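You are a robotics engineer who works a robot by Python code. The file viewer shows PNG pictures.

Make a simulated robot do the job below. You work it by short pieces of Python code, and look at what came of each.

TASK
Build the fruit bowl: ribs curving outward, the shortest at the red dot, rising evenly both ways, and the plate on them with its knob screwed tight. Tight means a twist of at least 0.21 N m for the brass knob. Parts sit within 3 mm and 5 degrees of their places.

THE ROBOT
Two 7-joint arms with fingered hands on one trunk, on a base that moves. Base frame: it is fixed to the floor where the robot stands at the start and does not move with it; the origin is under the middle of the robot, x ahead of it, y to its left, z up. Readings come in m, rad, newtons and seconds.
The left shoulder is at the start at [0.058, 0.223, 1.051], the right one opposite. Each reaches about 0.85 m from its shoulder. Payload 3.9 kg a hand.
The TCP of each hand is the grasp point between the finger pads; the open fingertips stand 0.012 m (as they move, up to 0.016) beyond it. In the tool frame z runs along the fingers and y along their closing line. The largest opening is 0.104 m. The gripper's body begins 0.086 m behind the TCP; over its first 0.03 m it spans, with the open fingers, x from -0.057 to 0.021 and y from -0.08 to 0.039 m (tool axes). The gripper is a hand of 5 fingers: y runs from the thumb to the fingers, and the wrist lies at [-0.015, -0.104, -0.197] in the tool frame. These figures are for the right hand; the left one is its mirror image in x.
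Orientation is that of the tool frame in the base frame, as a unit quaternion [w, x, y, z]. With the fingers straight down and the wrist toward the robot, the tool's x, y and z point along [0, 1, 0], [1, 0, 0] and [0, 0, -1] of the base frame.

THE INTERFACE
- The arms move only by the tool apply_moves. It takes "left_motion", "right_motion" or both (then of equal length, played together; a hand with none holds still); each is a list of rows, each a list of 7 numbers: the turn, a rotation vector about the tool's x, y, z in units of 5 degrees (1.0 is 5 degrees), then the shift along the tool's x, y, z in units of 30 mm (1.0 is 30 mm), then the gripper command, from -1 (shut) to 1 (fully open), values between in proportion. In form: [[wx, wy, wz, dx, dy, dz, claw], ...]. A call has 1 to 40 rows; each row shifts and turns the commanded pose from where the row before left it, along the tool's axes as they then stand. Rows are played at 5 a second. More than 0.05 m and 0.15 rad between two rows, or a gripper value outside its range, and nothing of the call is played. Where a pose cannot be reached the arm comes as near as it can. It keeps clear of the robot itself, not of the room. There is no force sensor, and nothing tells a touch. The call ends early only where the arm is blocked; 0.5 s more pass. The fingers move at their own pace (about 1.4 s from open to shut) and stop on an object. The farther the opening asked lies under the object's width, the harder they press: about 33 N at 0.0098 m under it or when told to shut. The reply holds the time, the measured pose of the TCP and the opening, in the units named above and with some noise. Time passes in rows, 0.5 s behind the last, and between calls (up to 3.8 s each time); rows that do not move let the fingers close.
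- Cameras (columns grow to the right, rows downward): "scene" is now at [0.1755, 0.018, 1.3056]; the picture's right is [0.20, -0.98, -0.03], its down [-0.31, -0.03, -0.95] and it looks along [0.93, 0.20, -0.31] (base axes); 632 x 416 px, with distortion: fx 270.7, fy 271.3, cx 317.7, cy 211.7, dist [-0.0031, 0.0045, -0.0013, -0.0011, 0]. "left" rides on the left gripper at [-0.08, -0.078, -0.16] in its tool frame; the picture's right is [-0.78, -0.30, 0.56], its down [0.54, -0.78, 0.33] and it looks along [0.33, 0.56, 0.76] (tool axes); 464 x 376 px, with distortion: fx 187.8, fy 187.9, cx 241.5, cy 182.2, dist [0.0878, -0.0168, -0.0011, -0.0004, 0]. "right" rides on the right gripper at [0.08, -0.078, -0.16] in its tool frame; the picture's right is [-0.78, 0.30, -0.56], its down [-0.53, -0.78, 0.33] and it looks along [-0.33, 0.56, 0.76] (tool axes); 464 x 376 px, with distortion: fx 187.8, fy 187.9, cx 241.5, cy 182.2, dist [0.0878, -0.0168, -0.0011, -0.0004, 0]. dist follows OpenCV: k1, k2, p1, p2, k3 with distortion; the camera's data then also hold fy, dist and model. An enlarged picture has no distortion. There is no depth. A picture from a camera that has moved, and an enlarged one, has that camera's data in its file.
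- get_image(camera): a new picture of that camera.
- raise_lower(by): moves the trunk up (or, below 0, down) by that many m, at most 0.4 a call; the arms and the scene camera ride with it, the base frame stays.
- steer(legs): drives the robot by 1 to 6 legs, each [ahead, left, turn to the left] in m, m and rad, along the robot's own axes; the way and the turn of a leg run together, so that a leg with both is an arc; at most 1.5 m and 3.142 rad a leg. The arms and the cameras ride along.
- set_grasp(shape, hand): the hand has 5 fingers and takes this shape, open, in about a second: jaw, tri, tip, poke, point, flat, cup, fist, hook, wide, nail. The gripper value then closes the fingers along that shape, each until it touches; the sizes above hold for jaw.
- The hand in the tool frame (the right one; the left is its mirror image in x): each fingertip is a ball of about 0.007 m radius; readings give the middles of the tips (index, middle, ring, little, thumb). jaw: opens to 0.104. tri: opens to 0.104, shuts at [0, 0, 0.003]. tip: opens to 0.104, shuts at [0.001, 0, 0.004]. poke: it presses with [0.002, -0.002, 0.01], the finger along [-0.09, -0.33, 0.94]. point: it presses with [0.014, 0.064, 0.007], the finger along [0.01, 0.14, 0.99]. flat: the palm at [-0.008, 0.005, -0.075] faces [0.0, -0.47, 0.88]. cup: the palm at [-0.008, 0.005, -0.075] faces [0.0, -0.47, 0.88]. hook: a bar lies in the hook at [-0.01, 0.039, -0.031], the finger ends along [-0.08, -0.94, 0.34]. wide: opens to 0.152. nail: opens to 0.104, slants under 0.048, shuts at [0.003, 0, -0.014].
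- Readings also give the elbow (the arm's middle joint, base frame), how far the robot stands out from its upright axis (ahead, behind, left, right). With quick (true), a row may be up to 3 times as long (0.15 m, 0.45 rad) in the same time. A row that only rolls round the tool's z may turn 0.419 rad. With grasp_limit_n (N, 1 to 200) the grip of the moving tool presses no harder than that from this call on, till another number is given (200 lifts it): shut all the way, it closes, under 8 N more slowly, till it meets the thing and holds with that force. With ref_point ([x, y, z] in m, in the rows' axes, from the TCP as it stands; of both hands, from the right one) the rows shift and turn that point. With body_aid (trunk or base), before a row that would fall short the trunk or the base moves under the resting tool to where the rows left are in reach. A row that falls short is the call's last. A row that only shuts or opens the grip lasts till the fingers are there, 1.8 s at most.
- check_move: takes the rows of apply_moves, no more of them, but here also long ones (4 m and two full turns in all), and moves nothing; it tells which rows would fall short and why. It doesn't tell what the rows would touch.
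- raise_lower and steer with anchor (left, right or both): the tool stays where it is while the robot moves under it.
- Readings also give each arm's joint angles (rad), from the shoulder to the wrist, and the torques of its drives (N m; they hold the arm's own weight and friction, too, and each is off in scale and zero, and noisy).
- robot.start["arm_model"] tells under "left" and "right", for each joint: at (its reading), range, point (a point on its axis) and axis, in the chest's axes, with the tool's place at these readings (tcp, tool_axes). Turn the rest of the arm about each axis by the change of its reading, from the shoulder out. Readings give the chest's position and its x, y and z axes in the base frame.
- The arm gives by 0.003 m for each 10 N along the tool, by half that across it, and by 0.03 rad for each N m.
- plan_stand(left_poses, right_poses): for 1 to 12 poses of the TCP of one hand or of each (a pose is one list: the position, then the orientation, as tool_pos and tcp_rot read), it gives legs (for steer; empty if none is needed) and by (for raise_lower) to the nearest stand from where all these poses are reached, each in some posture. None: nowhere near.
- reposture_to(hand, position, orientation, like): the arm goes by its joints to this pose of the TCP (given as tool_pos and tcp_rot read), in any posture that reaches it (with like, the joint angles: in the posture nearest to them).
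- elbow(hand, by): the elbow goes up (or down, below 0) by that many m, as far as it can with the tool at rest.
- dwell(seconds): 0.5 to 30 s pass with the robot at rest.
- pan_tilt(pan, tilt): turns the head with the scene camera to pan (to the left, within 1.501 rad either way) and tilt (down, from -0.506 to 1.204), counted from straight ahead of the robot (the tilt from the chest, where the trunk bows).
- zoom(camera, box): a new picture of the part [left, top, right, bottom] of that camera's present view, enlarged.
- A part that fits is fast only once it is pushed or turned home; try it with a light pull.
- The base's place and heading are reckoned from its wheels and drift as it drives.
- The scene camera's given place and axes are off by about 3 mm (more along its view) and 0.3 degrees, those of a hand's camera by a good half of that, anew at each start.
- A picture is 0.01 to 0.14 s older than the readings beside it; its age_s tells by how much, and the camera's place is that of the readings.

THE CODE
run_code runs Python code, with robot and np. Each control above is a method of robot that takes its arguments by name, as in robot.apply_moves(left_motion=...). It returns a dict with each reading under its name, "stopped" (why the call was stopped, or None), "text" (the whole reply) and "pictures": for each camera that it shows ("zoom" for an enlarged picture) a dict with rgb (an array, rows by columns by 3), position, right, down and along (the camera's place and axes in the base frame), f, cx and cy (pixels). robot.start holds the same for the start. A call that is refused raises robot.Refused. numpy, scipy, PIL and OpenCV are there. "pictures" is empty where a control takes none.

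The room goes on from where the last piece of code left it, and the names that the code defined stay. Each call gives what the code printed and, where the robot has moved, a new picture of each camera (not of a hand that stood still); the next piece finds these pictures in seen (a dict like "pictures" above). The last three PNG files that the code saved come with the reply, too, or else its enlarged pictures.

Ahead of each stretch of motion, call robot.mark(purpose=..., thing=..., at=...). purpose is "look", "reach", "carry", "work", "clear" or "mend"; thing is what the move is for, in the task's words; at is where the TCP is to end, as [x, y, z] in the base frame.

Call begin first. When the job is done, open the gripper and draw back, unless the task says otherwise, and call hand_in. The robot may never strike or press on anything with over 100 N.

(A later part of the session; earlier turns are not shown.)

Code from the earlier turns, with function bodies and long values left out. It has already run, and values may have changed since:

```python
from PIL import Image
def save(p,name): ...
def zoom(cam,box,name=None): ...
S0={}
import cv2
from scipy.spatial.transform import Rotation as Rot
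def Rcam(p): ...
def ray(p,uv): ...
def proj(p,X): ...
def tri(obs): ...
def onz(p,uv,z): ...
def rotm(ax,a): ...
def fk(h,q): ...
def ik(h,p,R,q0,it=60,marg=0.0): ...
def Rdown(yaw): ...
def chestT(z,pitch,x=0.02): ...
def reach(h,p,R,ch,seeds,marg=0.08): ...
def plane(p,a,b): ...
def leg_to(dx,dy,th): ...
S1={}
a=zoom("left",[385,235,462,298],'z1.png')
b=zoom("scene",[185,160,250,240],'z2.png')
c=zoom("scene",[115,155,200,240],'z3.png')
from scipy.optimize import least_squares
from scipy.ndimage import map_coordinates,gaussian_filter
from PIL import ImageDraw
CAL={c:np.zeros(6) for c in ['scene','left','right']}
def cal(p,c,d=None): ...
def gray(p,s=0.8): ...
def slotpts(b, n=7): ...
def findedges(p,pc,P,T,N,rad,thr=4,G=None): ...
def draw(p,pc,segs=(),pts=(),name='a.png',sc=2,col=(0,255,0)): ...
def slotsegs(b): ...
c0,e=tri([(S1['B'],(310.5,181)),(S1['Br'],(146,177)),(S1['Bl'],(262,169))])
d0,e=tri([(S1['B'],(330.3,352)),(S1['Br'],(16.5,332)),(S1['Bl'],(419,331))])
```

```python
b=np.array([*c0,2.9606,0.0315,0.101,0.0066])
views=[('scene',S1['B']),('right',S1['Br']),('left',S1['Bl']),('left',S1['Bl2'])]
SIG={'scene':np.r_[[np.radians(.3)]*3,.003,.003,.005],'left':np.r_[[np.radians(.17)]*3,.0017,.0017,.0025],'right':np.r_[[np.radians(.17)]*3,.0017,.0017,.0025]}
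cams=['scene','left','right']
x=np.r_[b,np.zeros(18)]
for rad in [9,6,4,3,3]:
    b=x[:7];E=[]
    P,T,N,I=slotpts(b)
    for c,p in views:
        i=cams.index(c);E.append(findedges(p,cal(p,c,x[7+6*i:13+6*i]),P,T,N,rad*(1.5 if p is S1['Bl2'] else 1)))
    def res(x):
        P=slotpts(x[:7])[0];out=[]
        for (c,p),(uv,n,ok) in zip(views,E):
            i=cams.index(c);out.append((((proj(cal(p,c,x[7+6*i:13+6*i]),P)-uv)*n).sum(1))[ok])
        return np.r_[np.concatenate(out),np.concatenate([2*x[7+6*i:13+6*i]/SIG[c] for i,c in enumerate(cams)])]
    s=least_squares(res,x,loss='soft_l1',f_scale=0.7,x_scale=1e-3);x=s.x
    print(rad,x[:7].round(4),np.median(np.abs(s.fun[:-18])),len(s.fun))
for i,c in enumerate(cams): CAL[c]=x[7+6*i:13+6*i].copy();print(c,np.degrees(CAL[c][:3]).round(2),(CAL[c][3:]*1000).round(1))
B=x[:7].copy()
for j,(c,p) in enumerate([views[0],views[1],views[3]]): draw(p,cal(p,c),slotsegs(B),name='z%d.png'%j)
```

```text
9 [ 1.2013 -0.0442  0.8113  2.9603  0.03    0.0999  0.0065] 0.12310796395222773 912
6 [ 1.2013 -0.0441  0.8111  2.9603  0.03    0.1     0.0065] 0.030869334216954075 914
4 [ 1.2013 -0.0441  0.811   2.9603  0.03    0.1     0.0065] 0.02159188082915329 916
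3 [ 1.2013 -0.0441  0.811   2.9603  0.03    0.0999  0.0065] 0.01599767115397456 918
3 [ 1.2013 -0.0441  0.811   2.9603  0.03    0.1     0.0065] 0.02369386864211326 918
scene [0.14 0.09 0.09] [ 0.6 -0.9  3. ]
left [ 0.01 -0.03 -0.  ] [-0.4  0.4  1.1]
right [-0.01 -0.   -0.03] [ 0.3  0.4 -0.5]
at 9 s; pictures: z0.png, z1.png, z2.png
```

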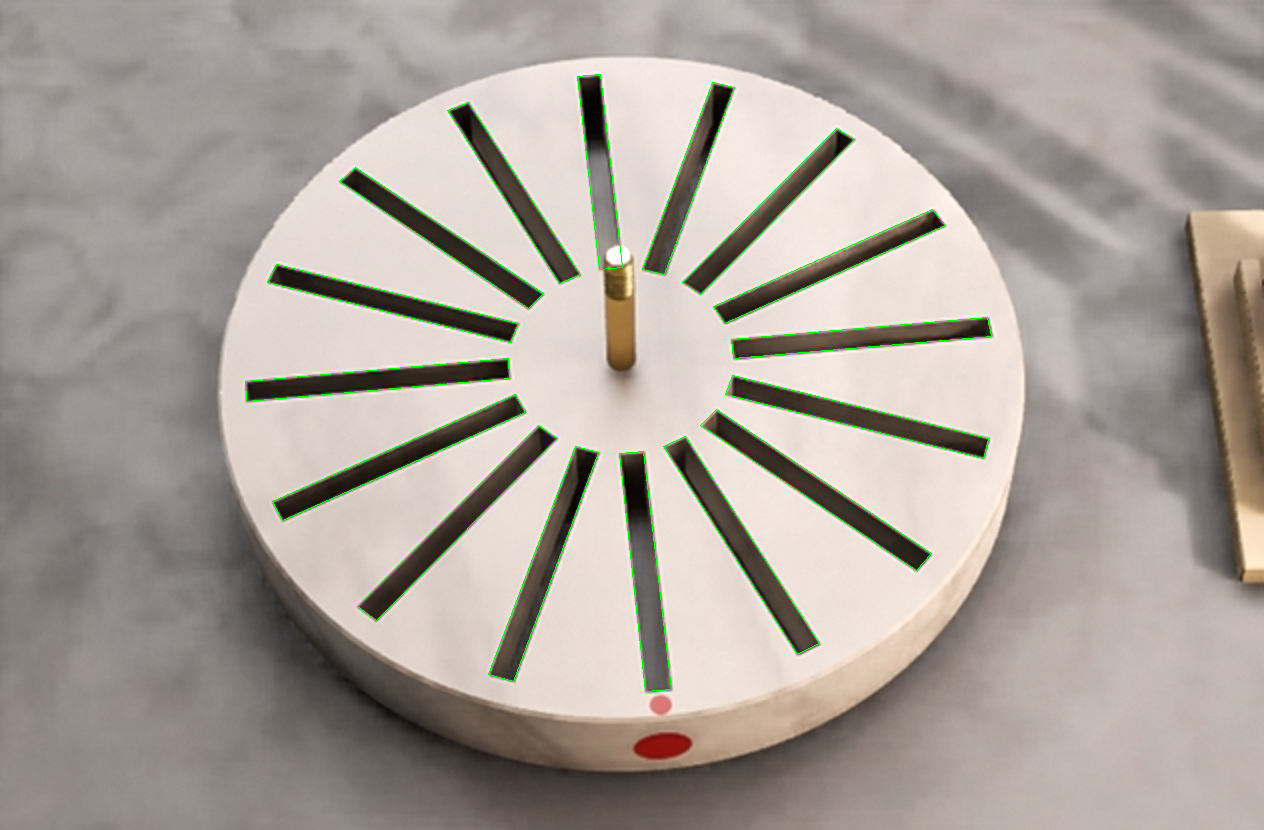

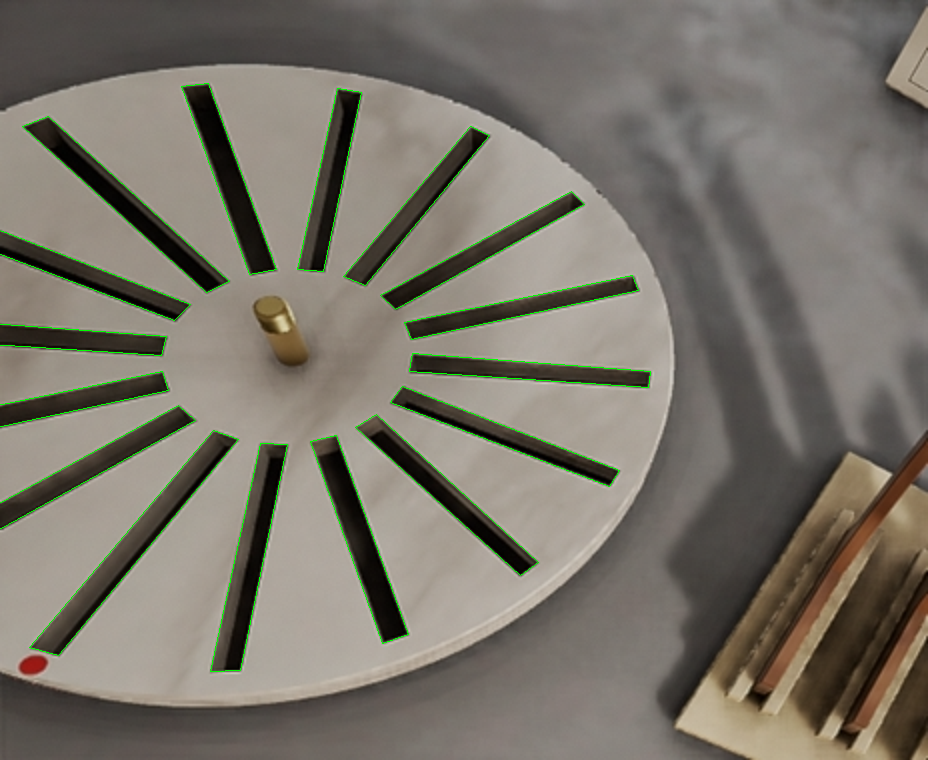

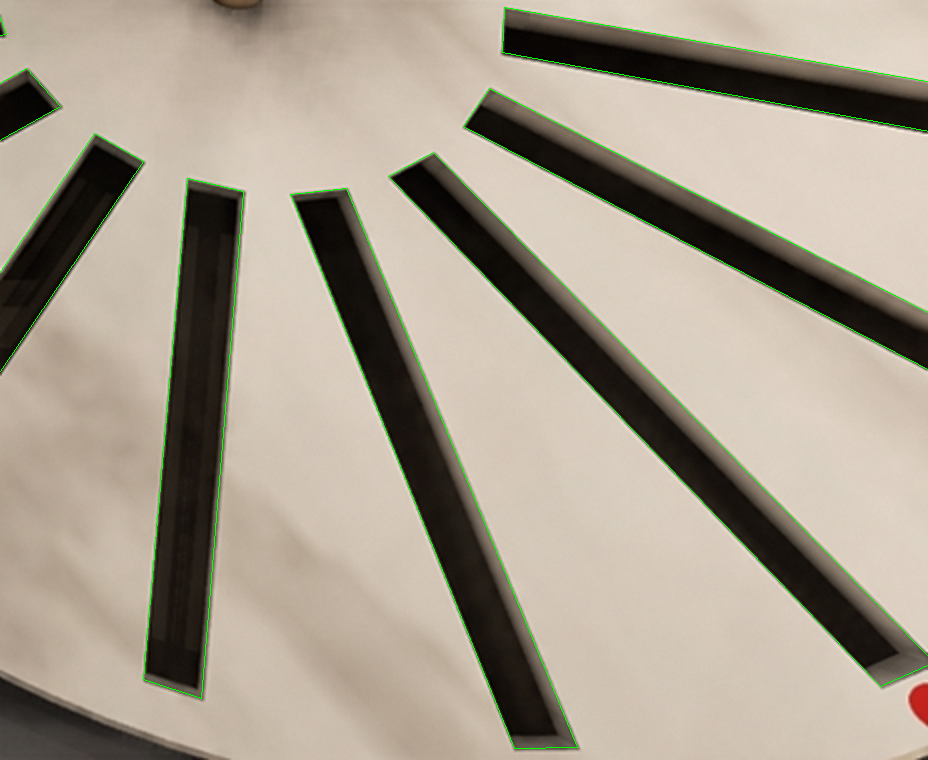

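```python
C=lambda k,c: cal(S1[k],c)
sR,rR=C('R','scene'),C('Rr','right');sL,lL=C('L','scene'),C('Ll','left')
HD=-0.284;UX=np.array([np.cos(HD),np.sin(HD),0]);UY=np.array([-np.sin(HD),np.cos(HD),0]);UZ=np.array([0,0,1.])
def tob(X): X=np.array(X)-np.array([B[0],B[1],0]);return np.round(np.stack([X@UX,X@UY,X@UZ],-1),4)
def T2(n,o): X,e=tri(o);print(n,tob(X),e);return X
T2('R fl',[(sR,(51.5,379)),(rR,(26,207))]);T2('R bl',[(sR,(26,207)),(rR,(130,42))]);T2('R fr',[(sR,(579,374)),(rR,(402,364))])
tipsS=[(92,102),(167,68),(208,171),(282,135),(371,66),(426,99)]
tipsR=[(190,22),(256,37),(256,108),(318,116),(398,118),(419,151)]
for i in range(6): T2('tip%d'%i,[(sR,tipsS[i]),(rR,tipsR[i])])
toeS=[(87,333),(154,319),(220,323),(287,319),(353,318)]
toeR=[(79,183),(133,208),(184,232),(233,252),(279,273)]
for i in range(5): T2('toe%d'%i,[(sR,toeS[i]),(rR,toeR[i])])
Image.fromarray(sL['rgb']).resize((1264,830),Image.BICUBIC).save('z1.png')
Image.fromarray(lL['rgb']).resize((1392,1140),Image.BICUBIC).save('z2.png')
Image.fromarray(rR['rgb']).resize((1392,1140),Image.BICUBIC).save('z3.png')
```

```text
R fl [-0.052  -0.1644  0.7876] [0.0007, 0.0007]
R bl [ 0.0682 -0.1634  0.7862] [0.0, 0.0]
R fr [-0.0488 -0.4542  0.787 ] [0.0004, 0.0004]
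tip0 [ 0.0642 -0.1824  0.883 ] [0.0002, 0.0002]
tip1 [ 0.068  -0.2179  0.9048] [0.0001, 0.0001]
tip2 [ 0.0513 -0.2536  0.8406] [0.0006, 0.0006]
tip3 [ 0.0601 -0.29    0.8608] [0.0009, 0.0009]
tip4 [ 0.0694 -0.3254  0.9045] [0.0002, 0.0002]
tip5 [ 0.0651 -0.3604  0.8838] [0.0011, 0.0011]
toe0 [-0.0299 -0.1834  0.8002] [0.0002, 0.0002]
toe1 [-0.0322 -0.2165  0.8174] [0.0007, 0.0007]
toe2 [-0.0321 -0.253   0.8132] [0.0006, 0.0006]
toe3 [-0.0313 -0.2879  0.8162] [0.0002, 0.0002]
toe4 [-0.0315 -0.3229  0.8173] [0.0002, 0.0002]
at 9 s; pictures: z1.png, z2.png, z3.png
```

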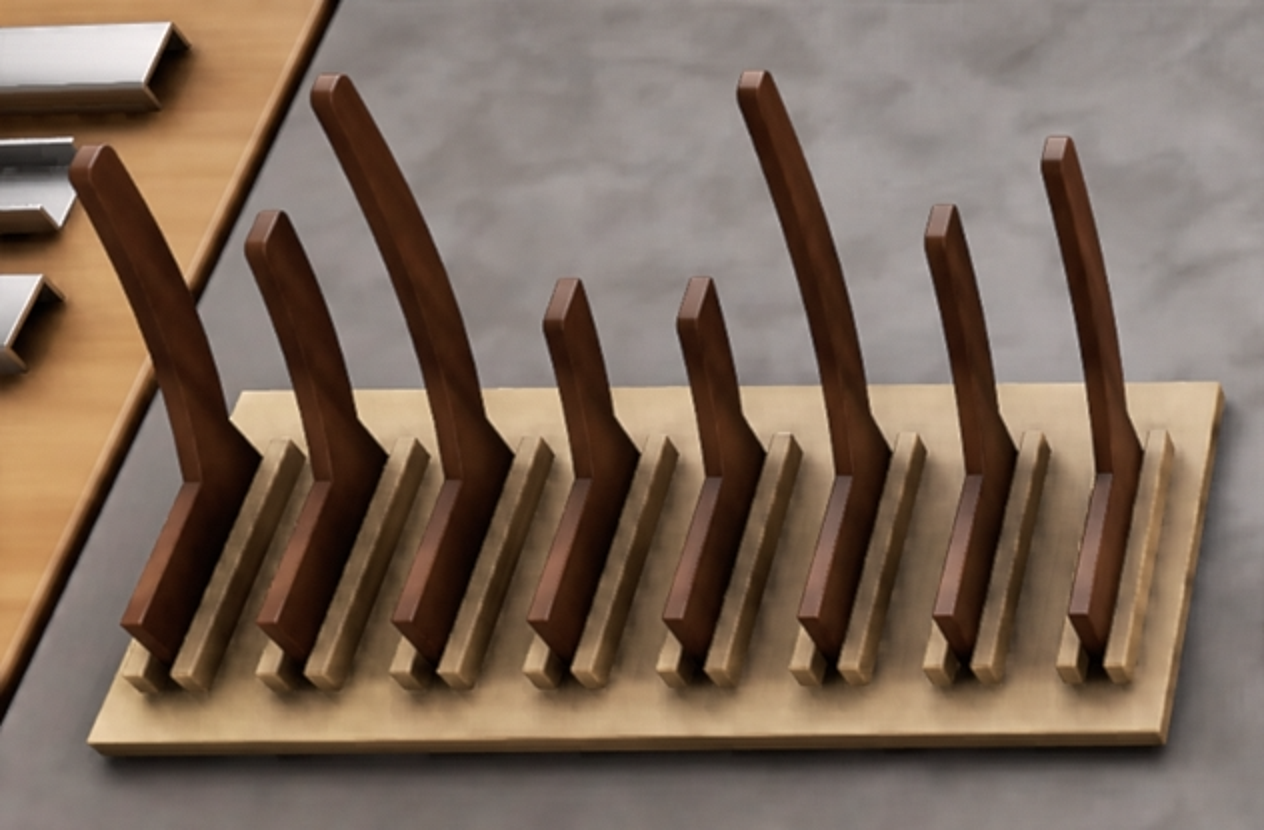

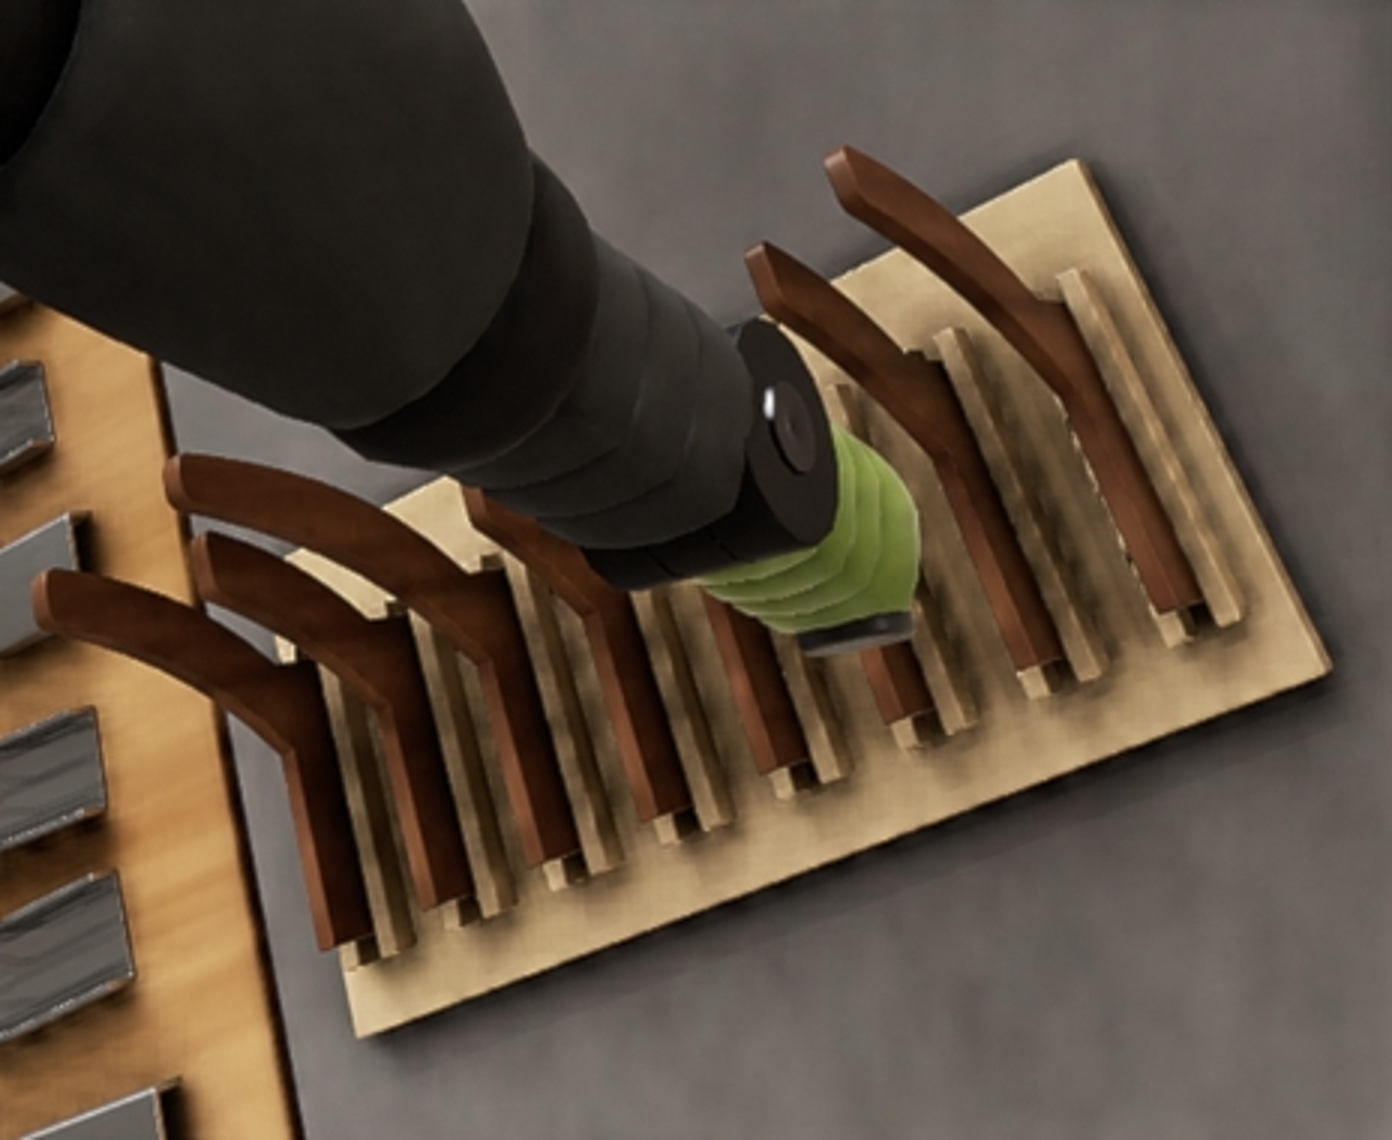

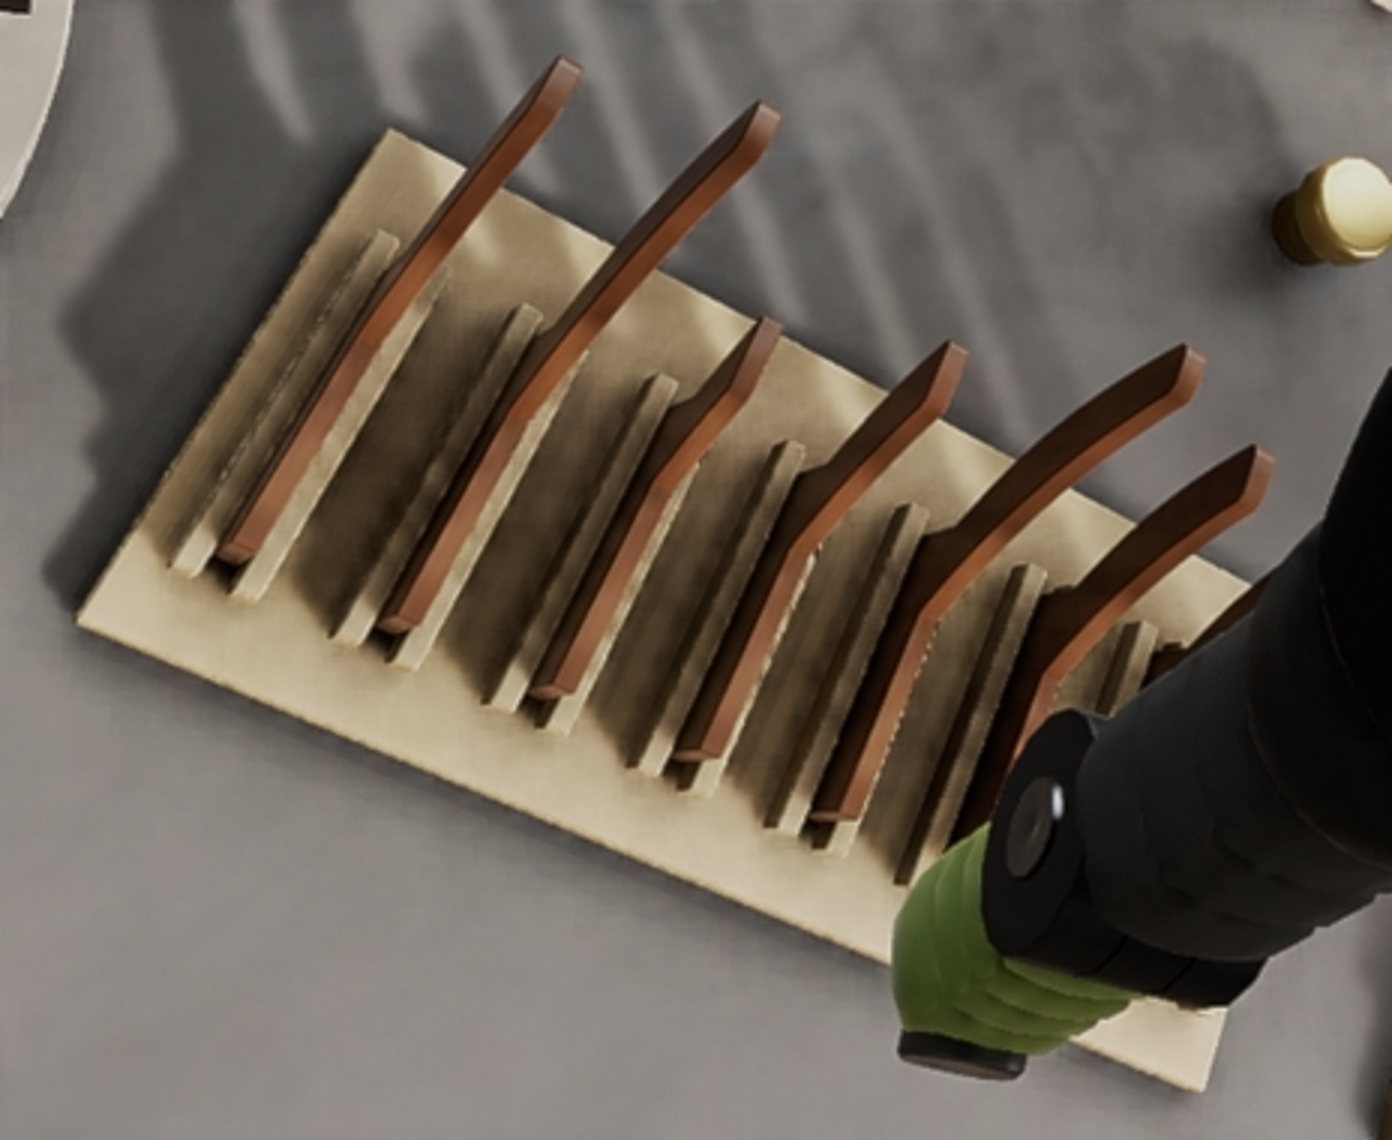

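```python
h2=lambda u,v:((u+.5)/2-.5,(v+.5)/2-.5);h3=lambda u,v:((u+.5)/3-.5,(v+.5)/3-.5)
T2('L fl',[(sL,h2(88,742)),(lL,h3(358,1037))]);T2('L fr',[(sL,h2(1164,733)),(lL,h3(1328,668))]);T2('L br',[(sL,h2(1221,381)),(lL,h3(1076,158))])
toeS=[(131,625),(267,624),(402,622),(538,620),(674,619),(808,617),(943,615),(1079,613)]
toeL=[(327,950),(432,910),(538,868),(649,822),(767,773),(900,722),(1026,668),(1166,611)]
TL=[T2('toe%d'%i,[(sL,h2(*toeS[i])),(lL,h3(*toeL[i]))]) for i in range(8)]
for i,a,b_ in [(0,(91,147),(44,572)),(1,(270,212),(203,535)),(2,(332,75),(177,457)),(6,(943,206),(756,245)),(7,(1059,138),(837,150))]: T2('tip%d'%i,[(sL,h2(*a)),(lL,h3(*b_))])
T2('knee0',[(sL,h2(190,482)),(lL,h3(287,754))]);T2('knee2',[(sL,h2(451,479)),(lL,h3(478,662))])
def rect(p,pc,O,e1,e2,r1,r2,res=0.0002):
    a=np.arange(r1[0],r1[1],res);b_=np.arange(r2[1],r2[0],-res);A_,B_=np.meshgrid(a,b_)
    X=O+A_[...,None]*e1+B_[...,None]*e2;uv=proj(pc,X.reshape(-1,3)).reshape(*A_.shape,2).astype(np.float32)
    return cv2.remap(p['rgb'],uv[...,0],uv[...,1],cv2.INTER_CUBIC)
def grid(im,r1,r2,res=0.0002,step=0.01,gam=0.6):
    im=(255*(im/255.)**gam).astype(np.uint8);I=Image.fromarray(im);d=ImageDraw.Draw(I)
    for a in np.arange(np.ceil(r1[0]/step-1e-6)*step,r1[1],step):
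        for b_ in np.arange(np.ceil(r2[0]/step-1e-6)*step,r2[1],step):
            x,y=(a-r1[0])/res,(r2[1]-b_)/res;d.line([x-2,y,x+2,y],fill=(0,255,255));d.line([x,y-2,x,y+2],fill=(0,255,255))
        d.text(((a-r1[0])/res,2),'%d'%round(a*1000),fill=(255,255,0))
    for b_ in np.arange(np.ceil(r2[0]/step-1e-6)*step,r2[1],step): d.text((2,(r2[1]-b_)/res),'%d'%round(b_*1000),fill=(255,255,0))
    return I
def hcat(ims,name):
    W=sum(i.width for i in ims);H=max(i.height for i in ims);o=Image.new('RGB',(W,H));x=0
    for i in ims:o.paste(i,(x,0));x+=i.width
    o.save(name)
O=TL[0]-0.003*UY;O[2]=0.787
r1=(-0.02,0.12);r2=(-0.01,0.14)
hcat([grid(rect(p,p,O,UX,UZ,r1,r2),r1,r2) for p in (C('L1','scene'),lL)],'a.png')
```

```text
L fl [-0.0579  0.4739  0.7879] [0.0, 0.0]
L fr [-0.0549  0.1845  0.7866] [0.0002, 0.0002]
L br [0.0635 0.1856 0.789 ] [0.0002, 0.0002]
toe0 [-0.037   0.4555  0.814 ] [0.0001, 0.0001]
toe1 [-0.0371  0.4188  0.8143] [0.0002, 0.0002]
toe2 [-0.0369  0.3828  0.815 ] [0.0001, 0.0001]
toe3 [-0.0363  0.3471  0.8151] [0.0002, 0.0002]
toe4 [-0.0357  0.3115  0.8146] [0.0004, 0.0004]
toe5 [-0.0358  0.2746  0.8153] [0.0005, 0.0005]
toe6 [-0.0349  0.2397  0.8149] [0.0002, 0.0002]
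toe7 [-0.0345  0.2038  0.8151] [0.0004, 0.0004]
tip0 [0.0633 0.4601 0.8898] [0.0011, 0.0011]
tip1 [0.0582 0.4217 0.87  ] [0.0009, 0.0009]
tip2 [0.0666 0.386  0.913 ] [0.001, 0.001]
tip6 [0.0599 0.2412 0.8705] [0.0008, 0.0008]
tip7 [0.0645 0.2051 0.8921] [0.0007, 0.0007]
knee0 [0.009  0.4563 0.8145] [0.0004, 0.0004]
knee2 [0.0108 0.3858 0.8137] [0.0002, 0.0002]
at 9 s; pictures: a.png
```

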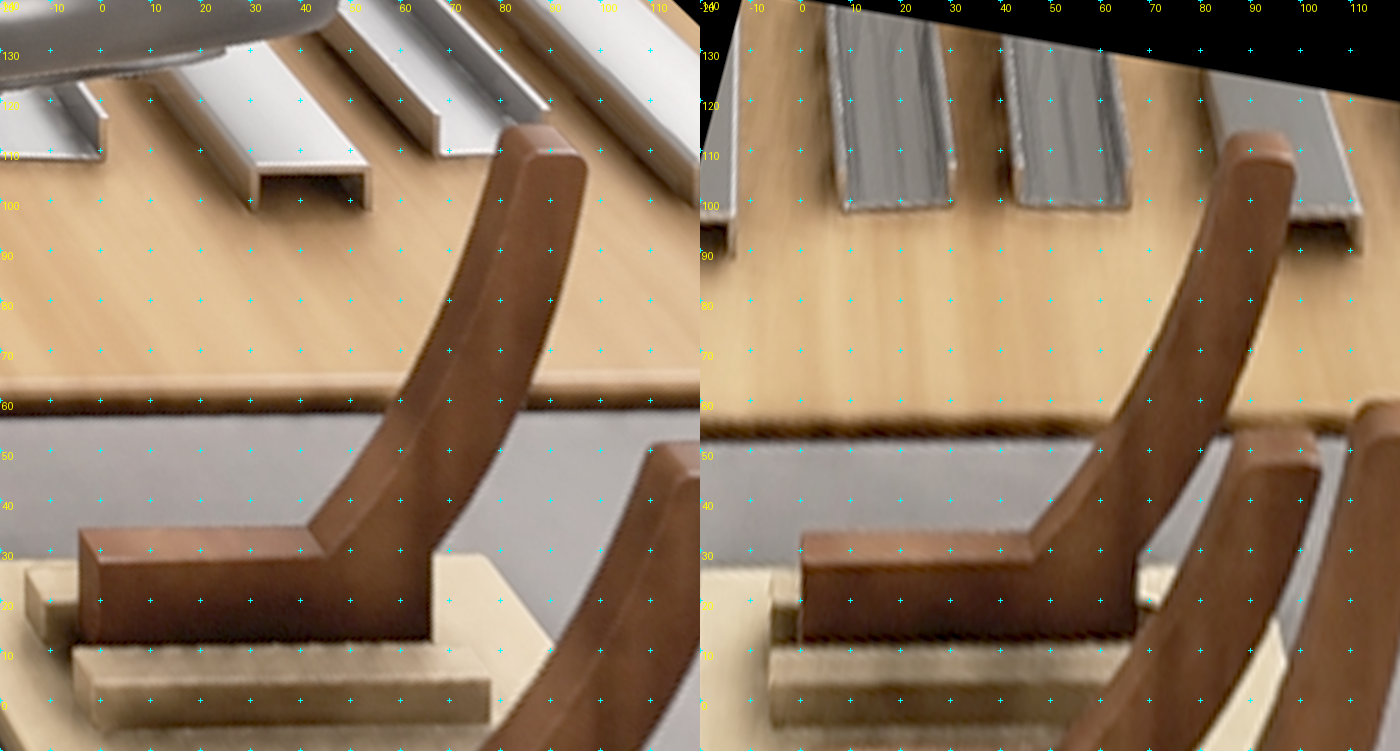

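```python
a=zoom("scene",[295,205,340,252]);S1['B3']=a
def enh(p,box=None,sc=3,gam=0.55):
    im=p['rgb']
    if box: im=im[box[1]:box[3],box[0]:box[2]]
    im=(255*(im/255.)**gam).astype(np.uint8);I=Image.fromarray(im);return I.resize((int(I.width*sc),int(I.height*sc)),Image.BICUBIC)
print(a['f'])
enh(a,sc=2).save('z1.png')
enh(S1['Bl2'],(40,60,300,380),3.5).save('z2.png')
enh(S0['B'],(60,90,580,390),2.5).save('z3.png')
```

```text
2391.9
at 9 s; pictures: z1.png, z2.png, z3.png
```

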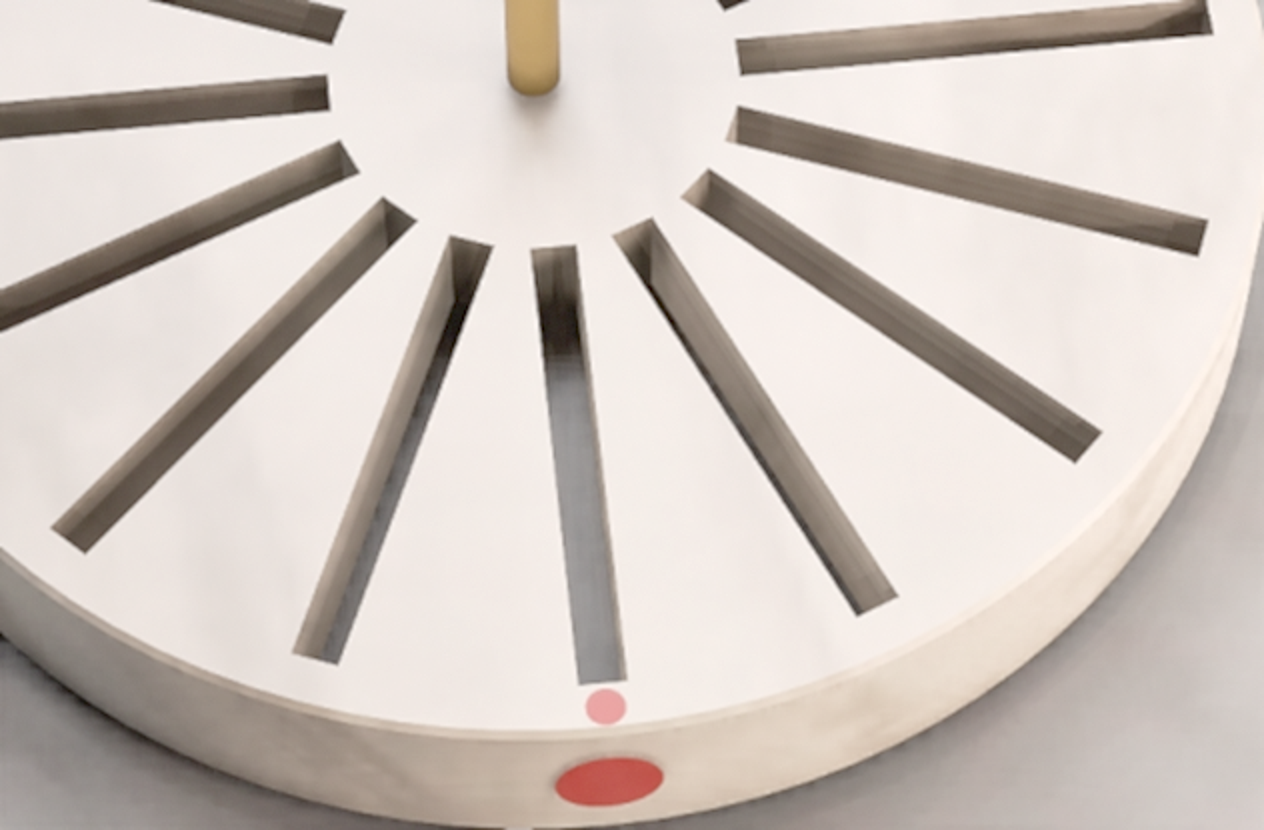

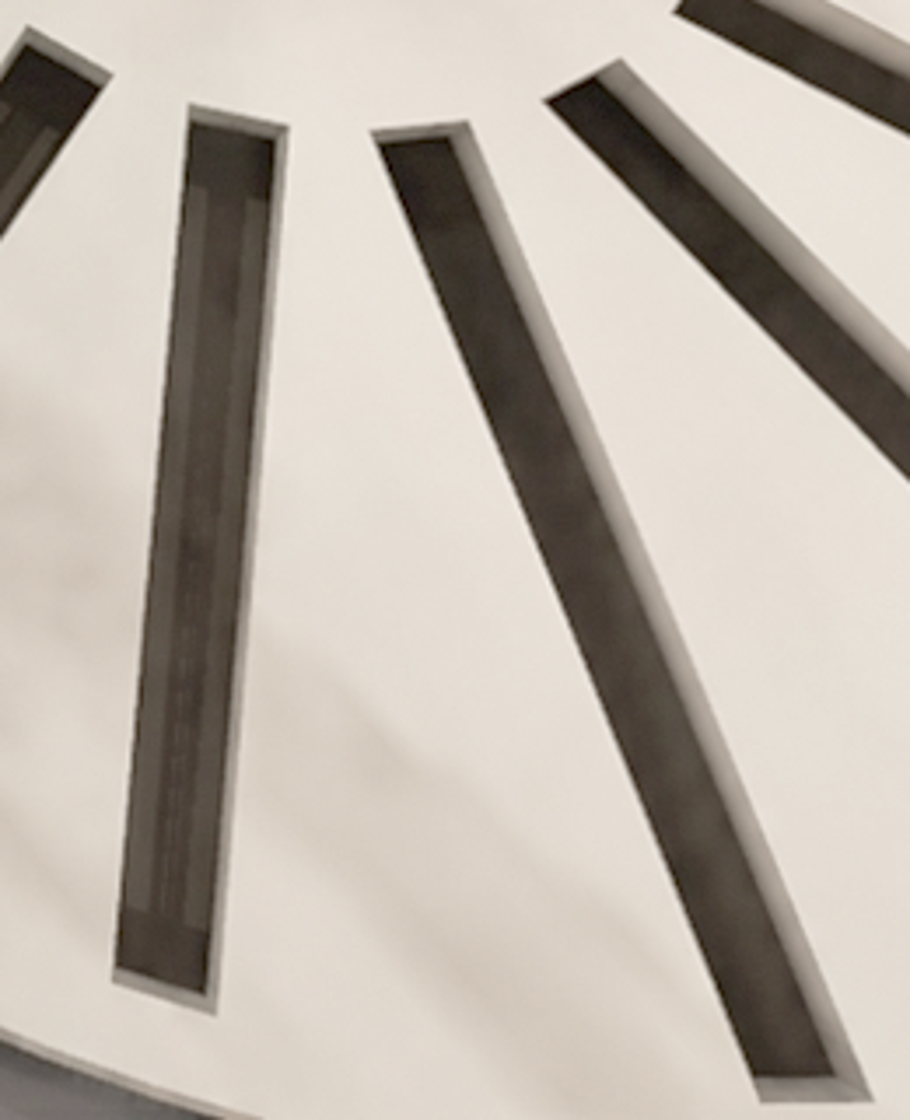

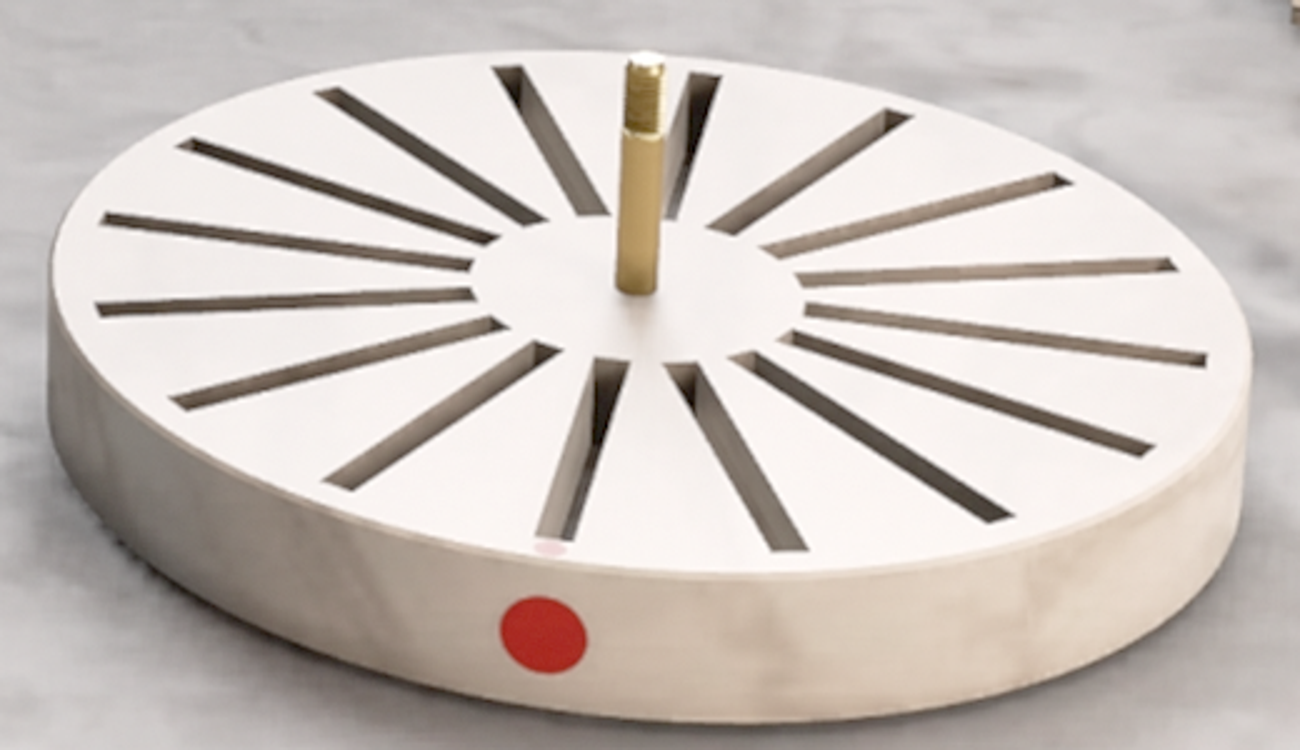

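```python
def frb(x,y,z): return np.array([B[0],B[1],0])+x*UX+y*UY+z*UZ
S1['R2']=zoom("scene",[430,150,500,238]);S1['R1']=zoom("scene",[368,155,445,238])
sR2=C('R2','scene');sR1=C('R1','scene')
ang=0.011;e1=np.cos(ang)*UX+np.sin(ang)*UY;e2=np.cross(UZ,e1)
r1=(-0.01,0.115);r2=(0.0,0.15)
ims=[]
for i in (7,6): 
    O=frb(-0.0315,-0.1812-0.0357*i,0.787)+0.003*e2;ims.append(grid(rect(sR2,sR2,O,e1,UZ,r1,r2),r1,r2))
hcat(ims,'a.png')
ims=[]
for i in (2,3): 
    O=TL[i]-0.003*e2;O[2]=0.787;p=C('L1','scene');ims.append(grid(rect(p,p,O,e1,UZ,r1,r2),r1,r2))
hcat(ims,'b.png')
enh(sR1,sc=2,gam=.7).save('c.png')
```

```text
at 9 s; pictures: a.png, b.png, c.png
```

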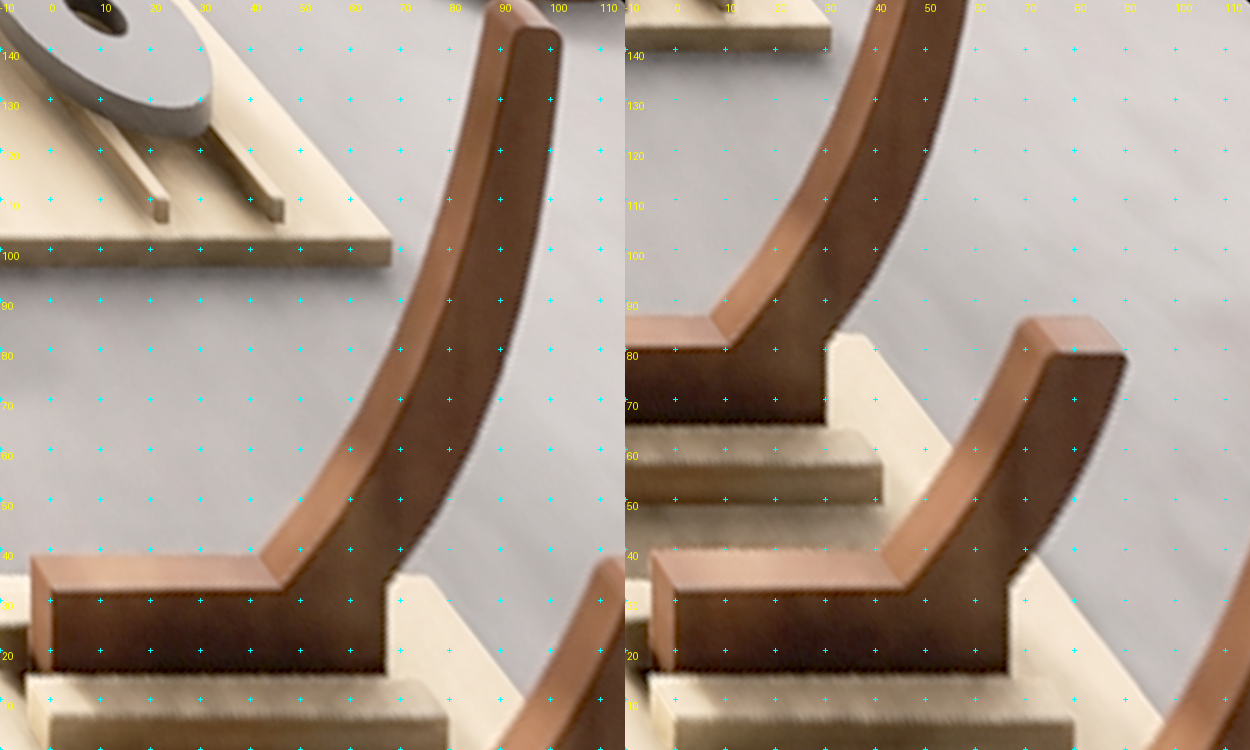

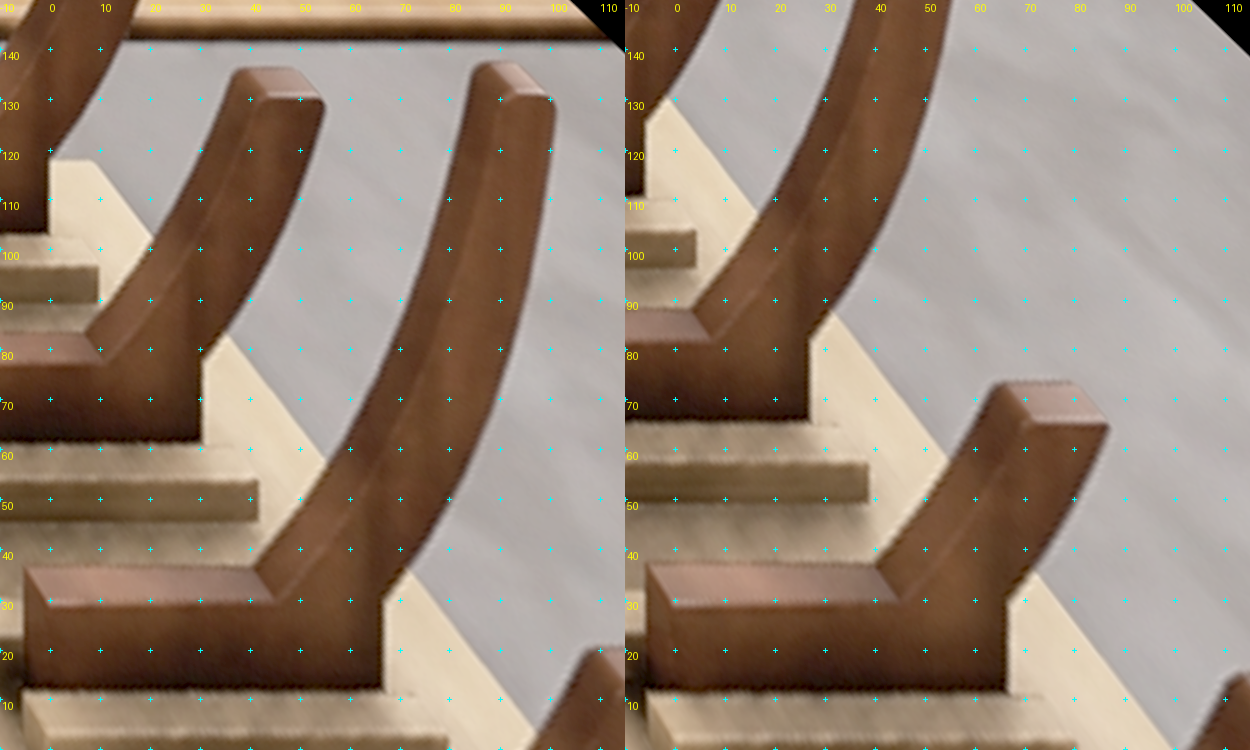

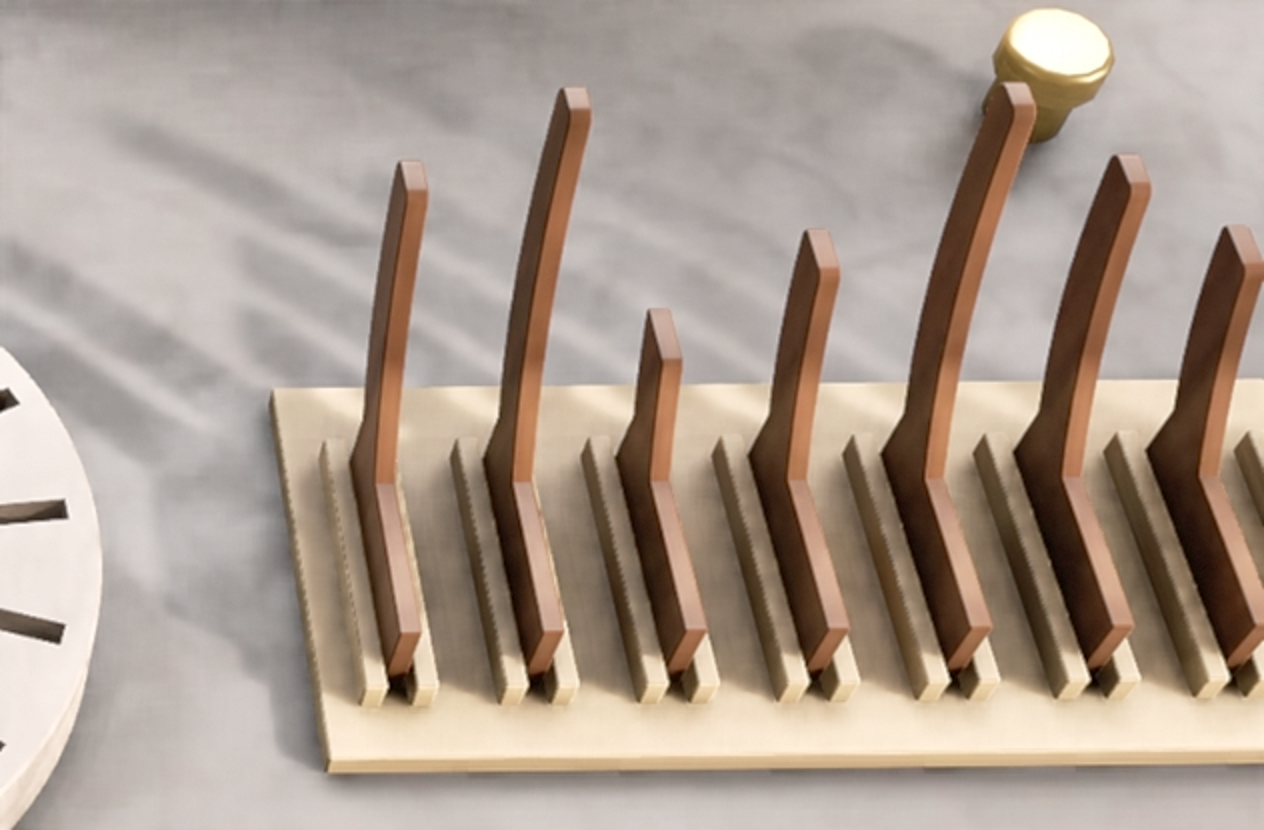

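```python
from scipy.interpolate import CubicSpline
from matplotlib.path import Path as MPath
```

```text
Traceback (most recent call last):
  File "code19", line 2, in <module>
    from matplotlib.path import Path as MPath
ModuleNotFoundError: No module named 'matplotlib'
at 9 s; pictures: none, as the robot has not moved
```

```python
from scipy.interpolate import CubicSpline
KZ=np.array([.028,.045,.065,.09,.115,.142])
# shape: Lf,Hf,T,H0,dH, inner(6), outer(6)
SH=np.r_[.067,.028,.005,.055,.0108, np.array([46,59,72,82,88.5,93])/1e3, np.array([66.5,77.5,88,95.5,100,102.5])/1e3]
_spl={}
def curves(sh):
    key=sh.tobytes()
    if key not in _spl:
        if len(_spl)>200:_spl.clear()
        _spl[key]=(CubicSpline(KZ,sh[5:11]),CubicSpline(KZ,sh[11:17]))
    return _spl[key]
def ribH(k,sh=None):
    sh=SH if sh is None else sh;return sh[3]+k*sh[4]
def ribpoly(k,sh=None):
    sh=SH if sh is None else sh;ci,co=curves(sh);H=ribH(k,sh);z=np.linspace(sh[1],H,12)
    return np.vstack([[[0,0],[sh[0],0],[sh[0],sh[1]]],np.c_[co(z[1:]),z[1:]],np.c_[ci(z[::-1]),z[::-1]],[[0,sh[1]]]])
def ribsamp(k,sh=None,dens=1):
    # 2D samples (x,z), outward normal; tag
    sh=SH if sh is None else sh;ci,co=curves(sh);H=ribH(k,sh);L,Hf=sh[0],sh[1];P=[];N=[];G=[]
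    def add(x,z,nx,nz,g):
        x,z,nx,nz=np.broadcast_arrays(x,z,nx,nz);n=np.c_[nx,nz].astype(float);P.append(np.c_[x,z]);N.append(n/np.linalg.norm(n,axis=1)[:,None]);G.append(np.full(len(x),g))
    add(np.linspace(.003,L-.003,14*dens),0,0,-1,0)
    add(0,np.linspace(.003,Hf-.002,7*dens),-1,0,1)
    add(L,np.linspace(.003,Hf-.002,7*dens),1,0,2)
    add(np.linspace(.002,.043,9*dens),Hf,0,1,3)
    z=np.linspace(Hf+.003,H-.004,(6+2*k)*dens);add(ci(z),z,-1,ci(z,1),4);add(co(z),z,1,-co(z,1),5)
    add(ci(H)+(co(H)-ci(H))*np.linspace(.35,.65,2*dens),H,0,1,6)
    return np.vstack(P),np.vstack(N),np.concatenate(G)
def ribedges(k,sh=None,dens=1):
    # 3D samples in the rib frame: point, tangent, wall normal, face sign, tag
    sh=SH if sh is None else sh;p,n,g=ribsamp(k,sh,dens);T=sh[2];o=[]
    P=np.vstack([np.c_[p[:,0],np.full(len(p),s*T/2),p[:,1]] for s in(-1,1)])
    N=np.tile(np.c_[n[:,0],0*n[:,0],n[:,1]],(2,1));Tn=np.c_[-N[:,2],0*N[:,0],N[:,0]]
    F=np.c_[np.zeros(len(P)),np.repeat([-1,1],len(p)),np.zeros(len(P))];G=np.tile(g,2)
    ci,co=curves(sh);H=ribH(k,sh)
    ex=[((0,0),(-1,0,0),(0,0,-1),7),((sh[0],0),(1,0,0),(0,0,-1),8),((0,sh[1]),(-1,0,0),(0,0,1),9)]
    for (x,z),a,b_,tg in ex:
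        for y in(-.0008,.0008): P=np.vstack([P,[x,y,z]]);N=np.vstack([N,a]);F=np.vstack([F,b_]);Tn=np.vstack([Tn,[0,1,0]]);G=np.r_[G,tg]
    return P,Tn,N,F,G
def inpoly(poly,q):
    x,y=q[:,0][:,None],q[:,1][:,None];a=poly;b_=np.roll(poly,-1,0)
    c=((a[:,1]>y)!=(b_[:,1]>y))&(x<(b_[:,0]-a[:,0])*(y-a[:,1])/(b_[:,1]-a[:,1]+1e-12)+a[:,0]);return c.sum(1)%2==1
def occl(X,cam,k,O,R,grow=0.0):
    # points X hidden from cam by rib (k,O,R)?
    x=(X-O)@R;c=(cam-O)@R;poly=ribpoly(k);out=np.zeros(len(X),bool)
    for y in np.linspace(-SH[2]/2-grow,SH[2]/2+grow,7):
        t=(y-x[:,1])/(c[1]-x[:,1]+1e-12);q=x+t[:,None]*(c-x);out|=(t>0.0015)&(t<1)&inpoly(poly,q[:,[0,2]])
    return out
def colimg(p,s=0.7):
    if '_c' not in p: p['_c']=[gaussian_filter(p['rgb'][...,i].astype(float),s) for i in range(3)]
    return p['_c']
def cedges(p,pc,P,T,rad,thr=5,out=None):
    uv=proj(pc,P);t=proj(pc,P+1e-3*T)-uv;t/=np.linalg.norm(t,axis=1)[:,None]+1e-9;n=np.stack([-t[:,1],t[:,0]],1)
    if out is not None: n*=np.where(((proj(pc,P+1e-3*out)-uv)*n).sum(1)<0,-1,1)[:,None]
    H,W=p['rgb'].shape[:2];s=np.arange(-rad,rad+.01,0.25);g=0
    for G in colimg(p):
        prof=0
        for o in(-1.2,0,1.2):
            xy=uv[:,None,:]+s[None,:,None]*n[:,None,:]+o*t[:,None,:];prof=prof+map_coordinates(G,[xy[...,1],xy[...,0]],order=1,mode='nearest')/3
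        g=g+np.gradient(gaussian_filter(prof,(0,1.5)),0.25,axis=1)**2
    g=np.sqrt(g/3);i=(g*np.exp(-.5*(s/rad)**2)).argmax(1);ar=np.arange(len(i))
    for _ in range(6):
        i=np.clip(i,1,len(s)-2);i=i+(g[ar,i+1]>g[ar,i]).astype(int)-(g[ar,i-1]>g[ar,i]).astype(int)
    ok=(i>0)&(i<len(s)-1);i=np.clip(i,1,len(s)-2);a,b_,c=g[ar,i-1],g[ar,i],g[ar,i+1]
    d=s[i]+0.25*np.clip(.5*(a-c)/(a-2*b_+c-1e-9),-.5,.5)
    ok&=(b_>thr)&(uv[:,0]>rad+2)&(uv[:,0]<W-rad-2)&(uv[:,1]>rad+2)&(uv[:,1]<H-rad-2)
    return uv+d[:,None]*n,n,ok
def ribsegs(k,O,R):
    pl=ribpoly(k);pl=np.vstack([pl,pl[:1]]);return [O+np.c_[pl[:,0],np.full(len(pl),s*SH[2]/2),pl[:,1]]@R.T for s in(-1,1)]
def Rrib(yaw,roll=0,pitch=0): return rotm([0,0,1],yaw)@rotm([0,1,0],pitch)@rotm([1,0,0],roll)
KS=dict(zip(['L%d'%i for i in range(8)]+['R%d'%i for i in range(8)],[5,3,7,1,1,7,3,5,4,6,0,2,6,4,2,8]))
names=list(KS)
RP={}
for i in range(8):
    RP['L%d'%i]=np.r_[frb(-0.0372+0.0004*i,0.4555-0.036*i,0.787),HD+.011,0]
    RP['R%d'%i]=np.r_[frb(-0.0335+0.0004*i,-0.1815-0.036*i,0.787),HD+.011,0]
for key,c in [('L1','scene'),('R2','scene'),('Rr','right')]:
    pc=C(key,c);draw(S1[key],pc,sum([ribsegs(KS[n],RP[n][:3],Rrib(*RP[n][3:])) for n in names],[]),name=key+'.png')
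```

```text
at 9 s; pictures: L1.png, R2.png, Rr.png
```

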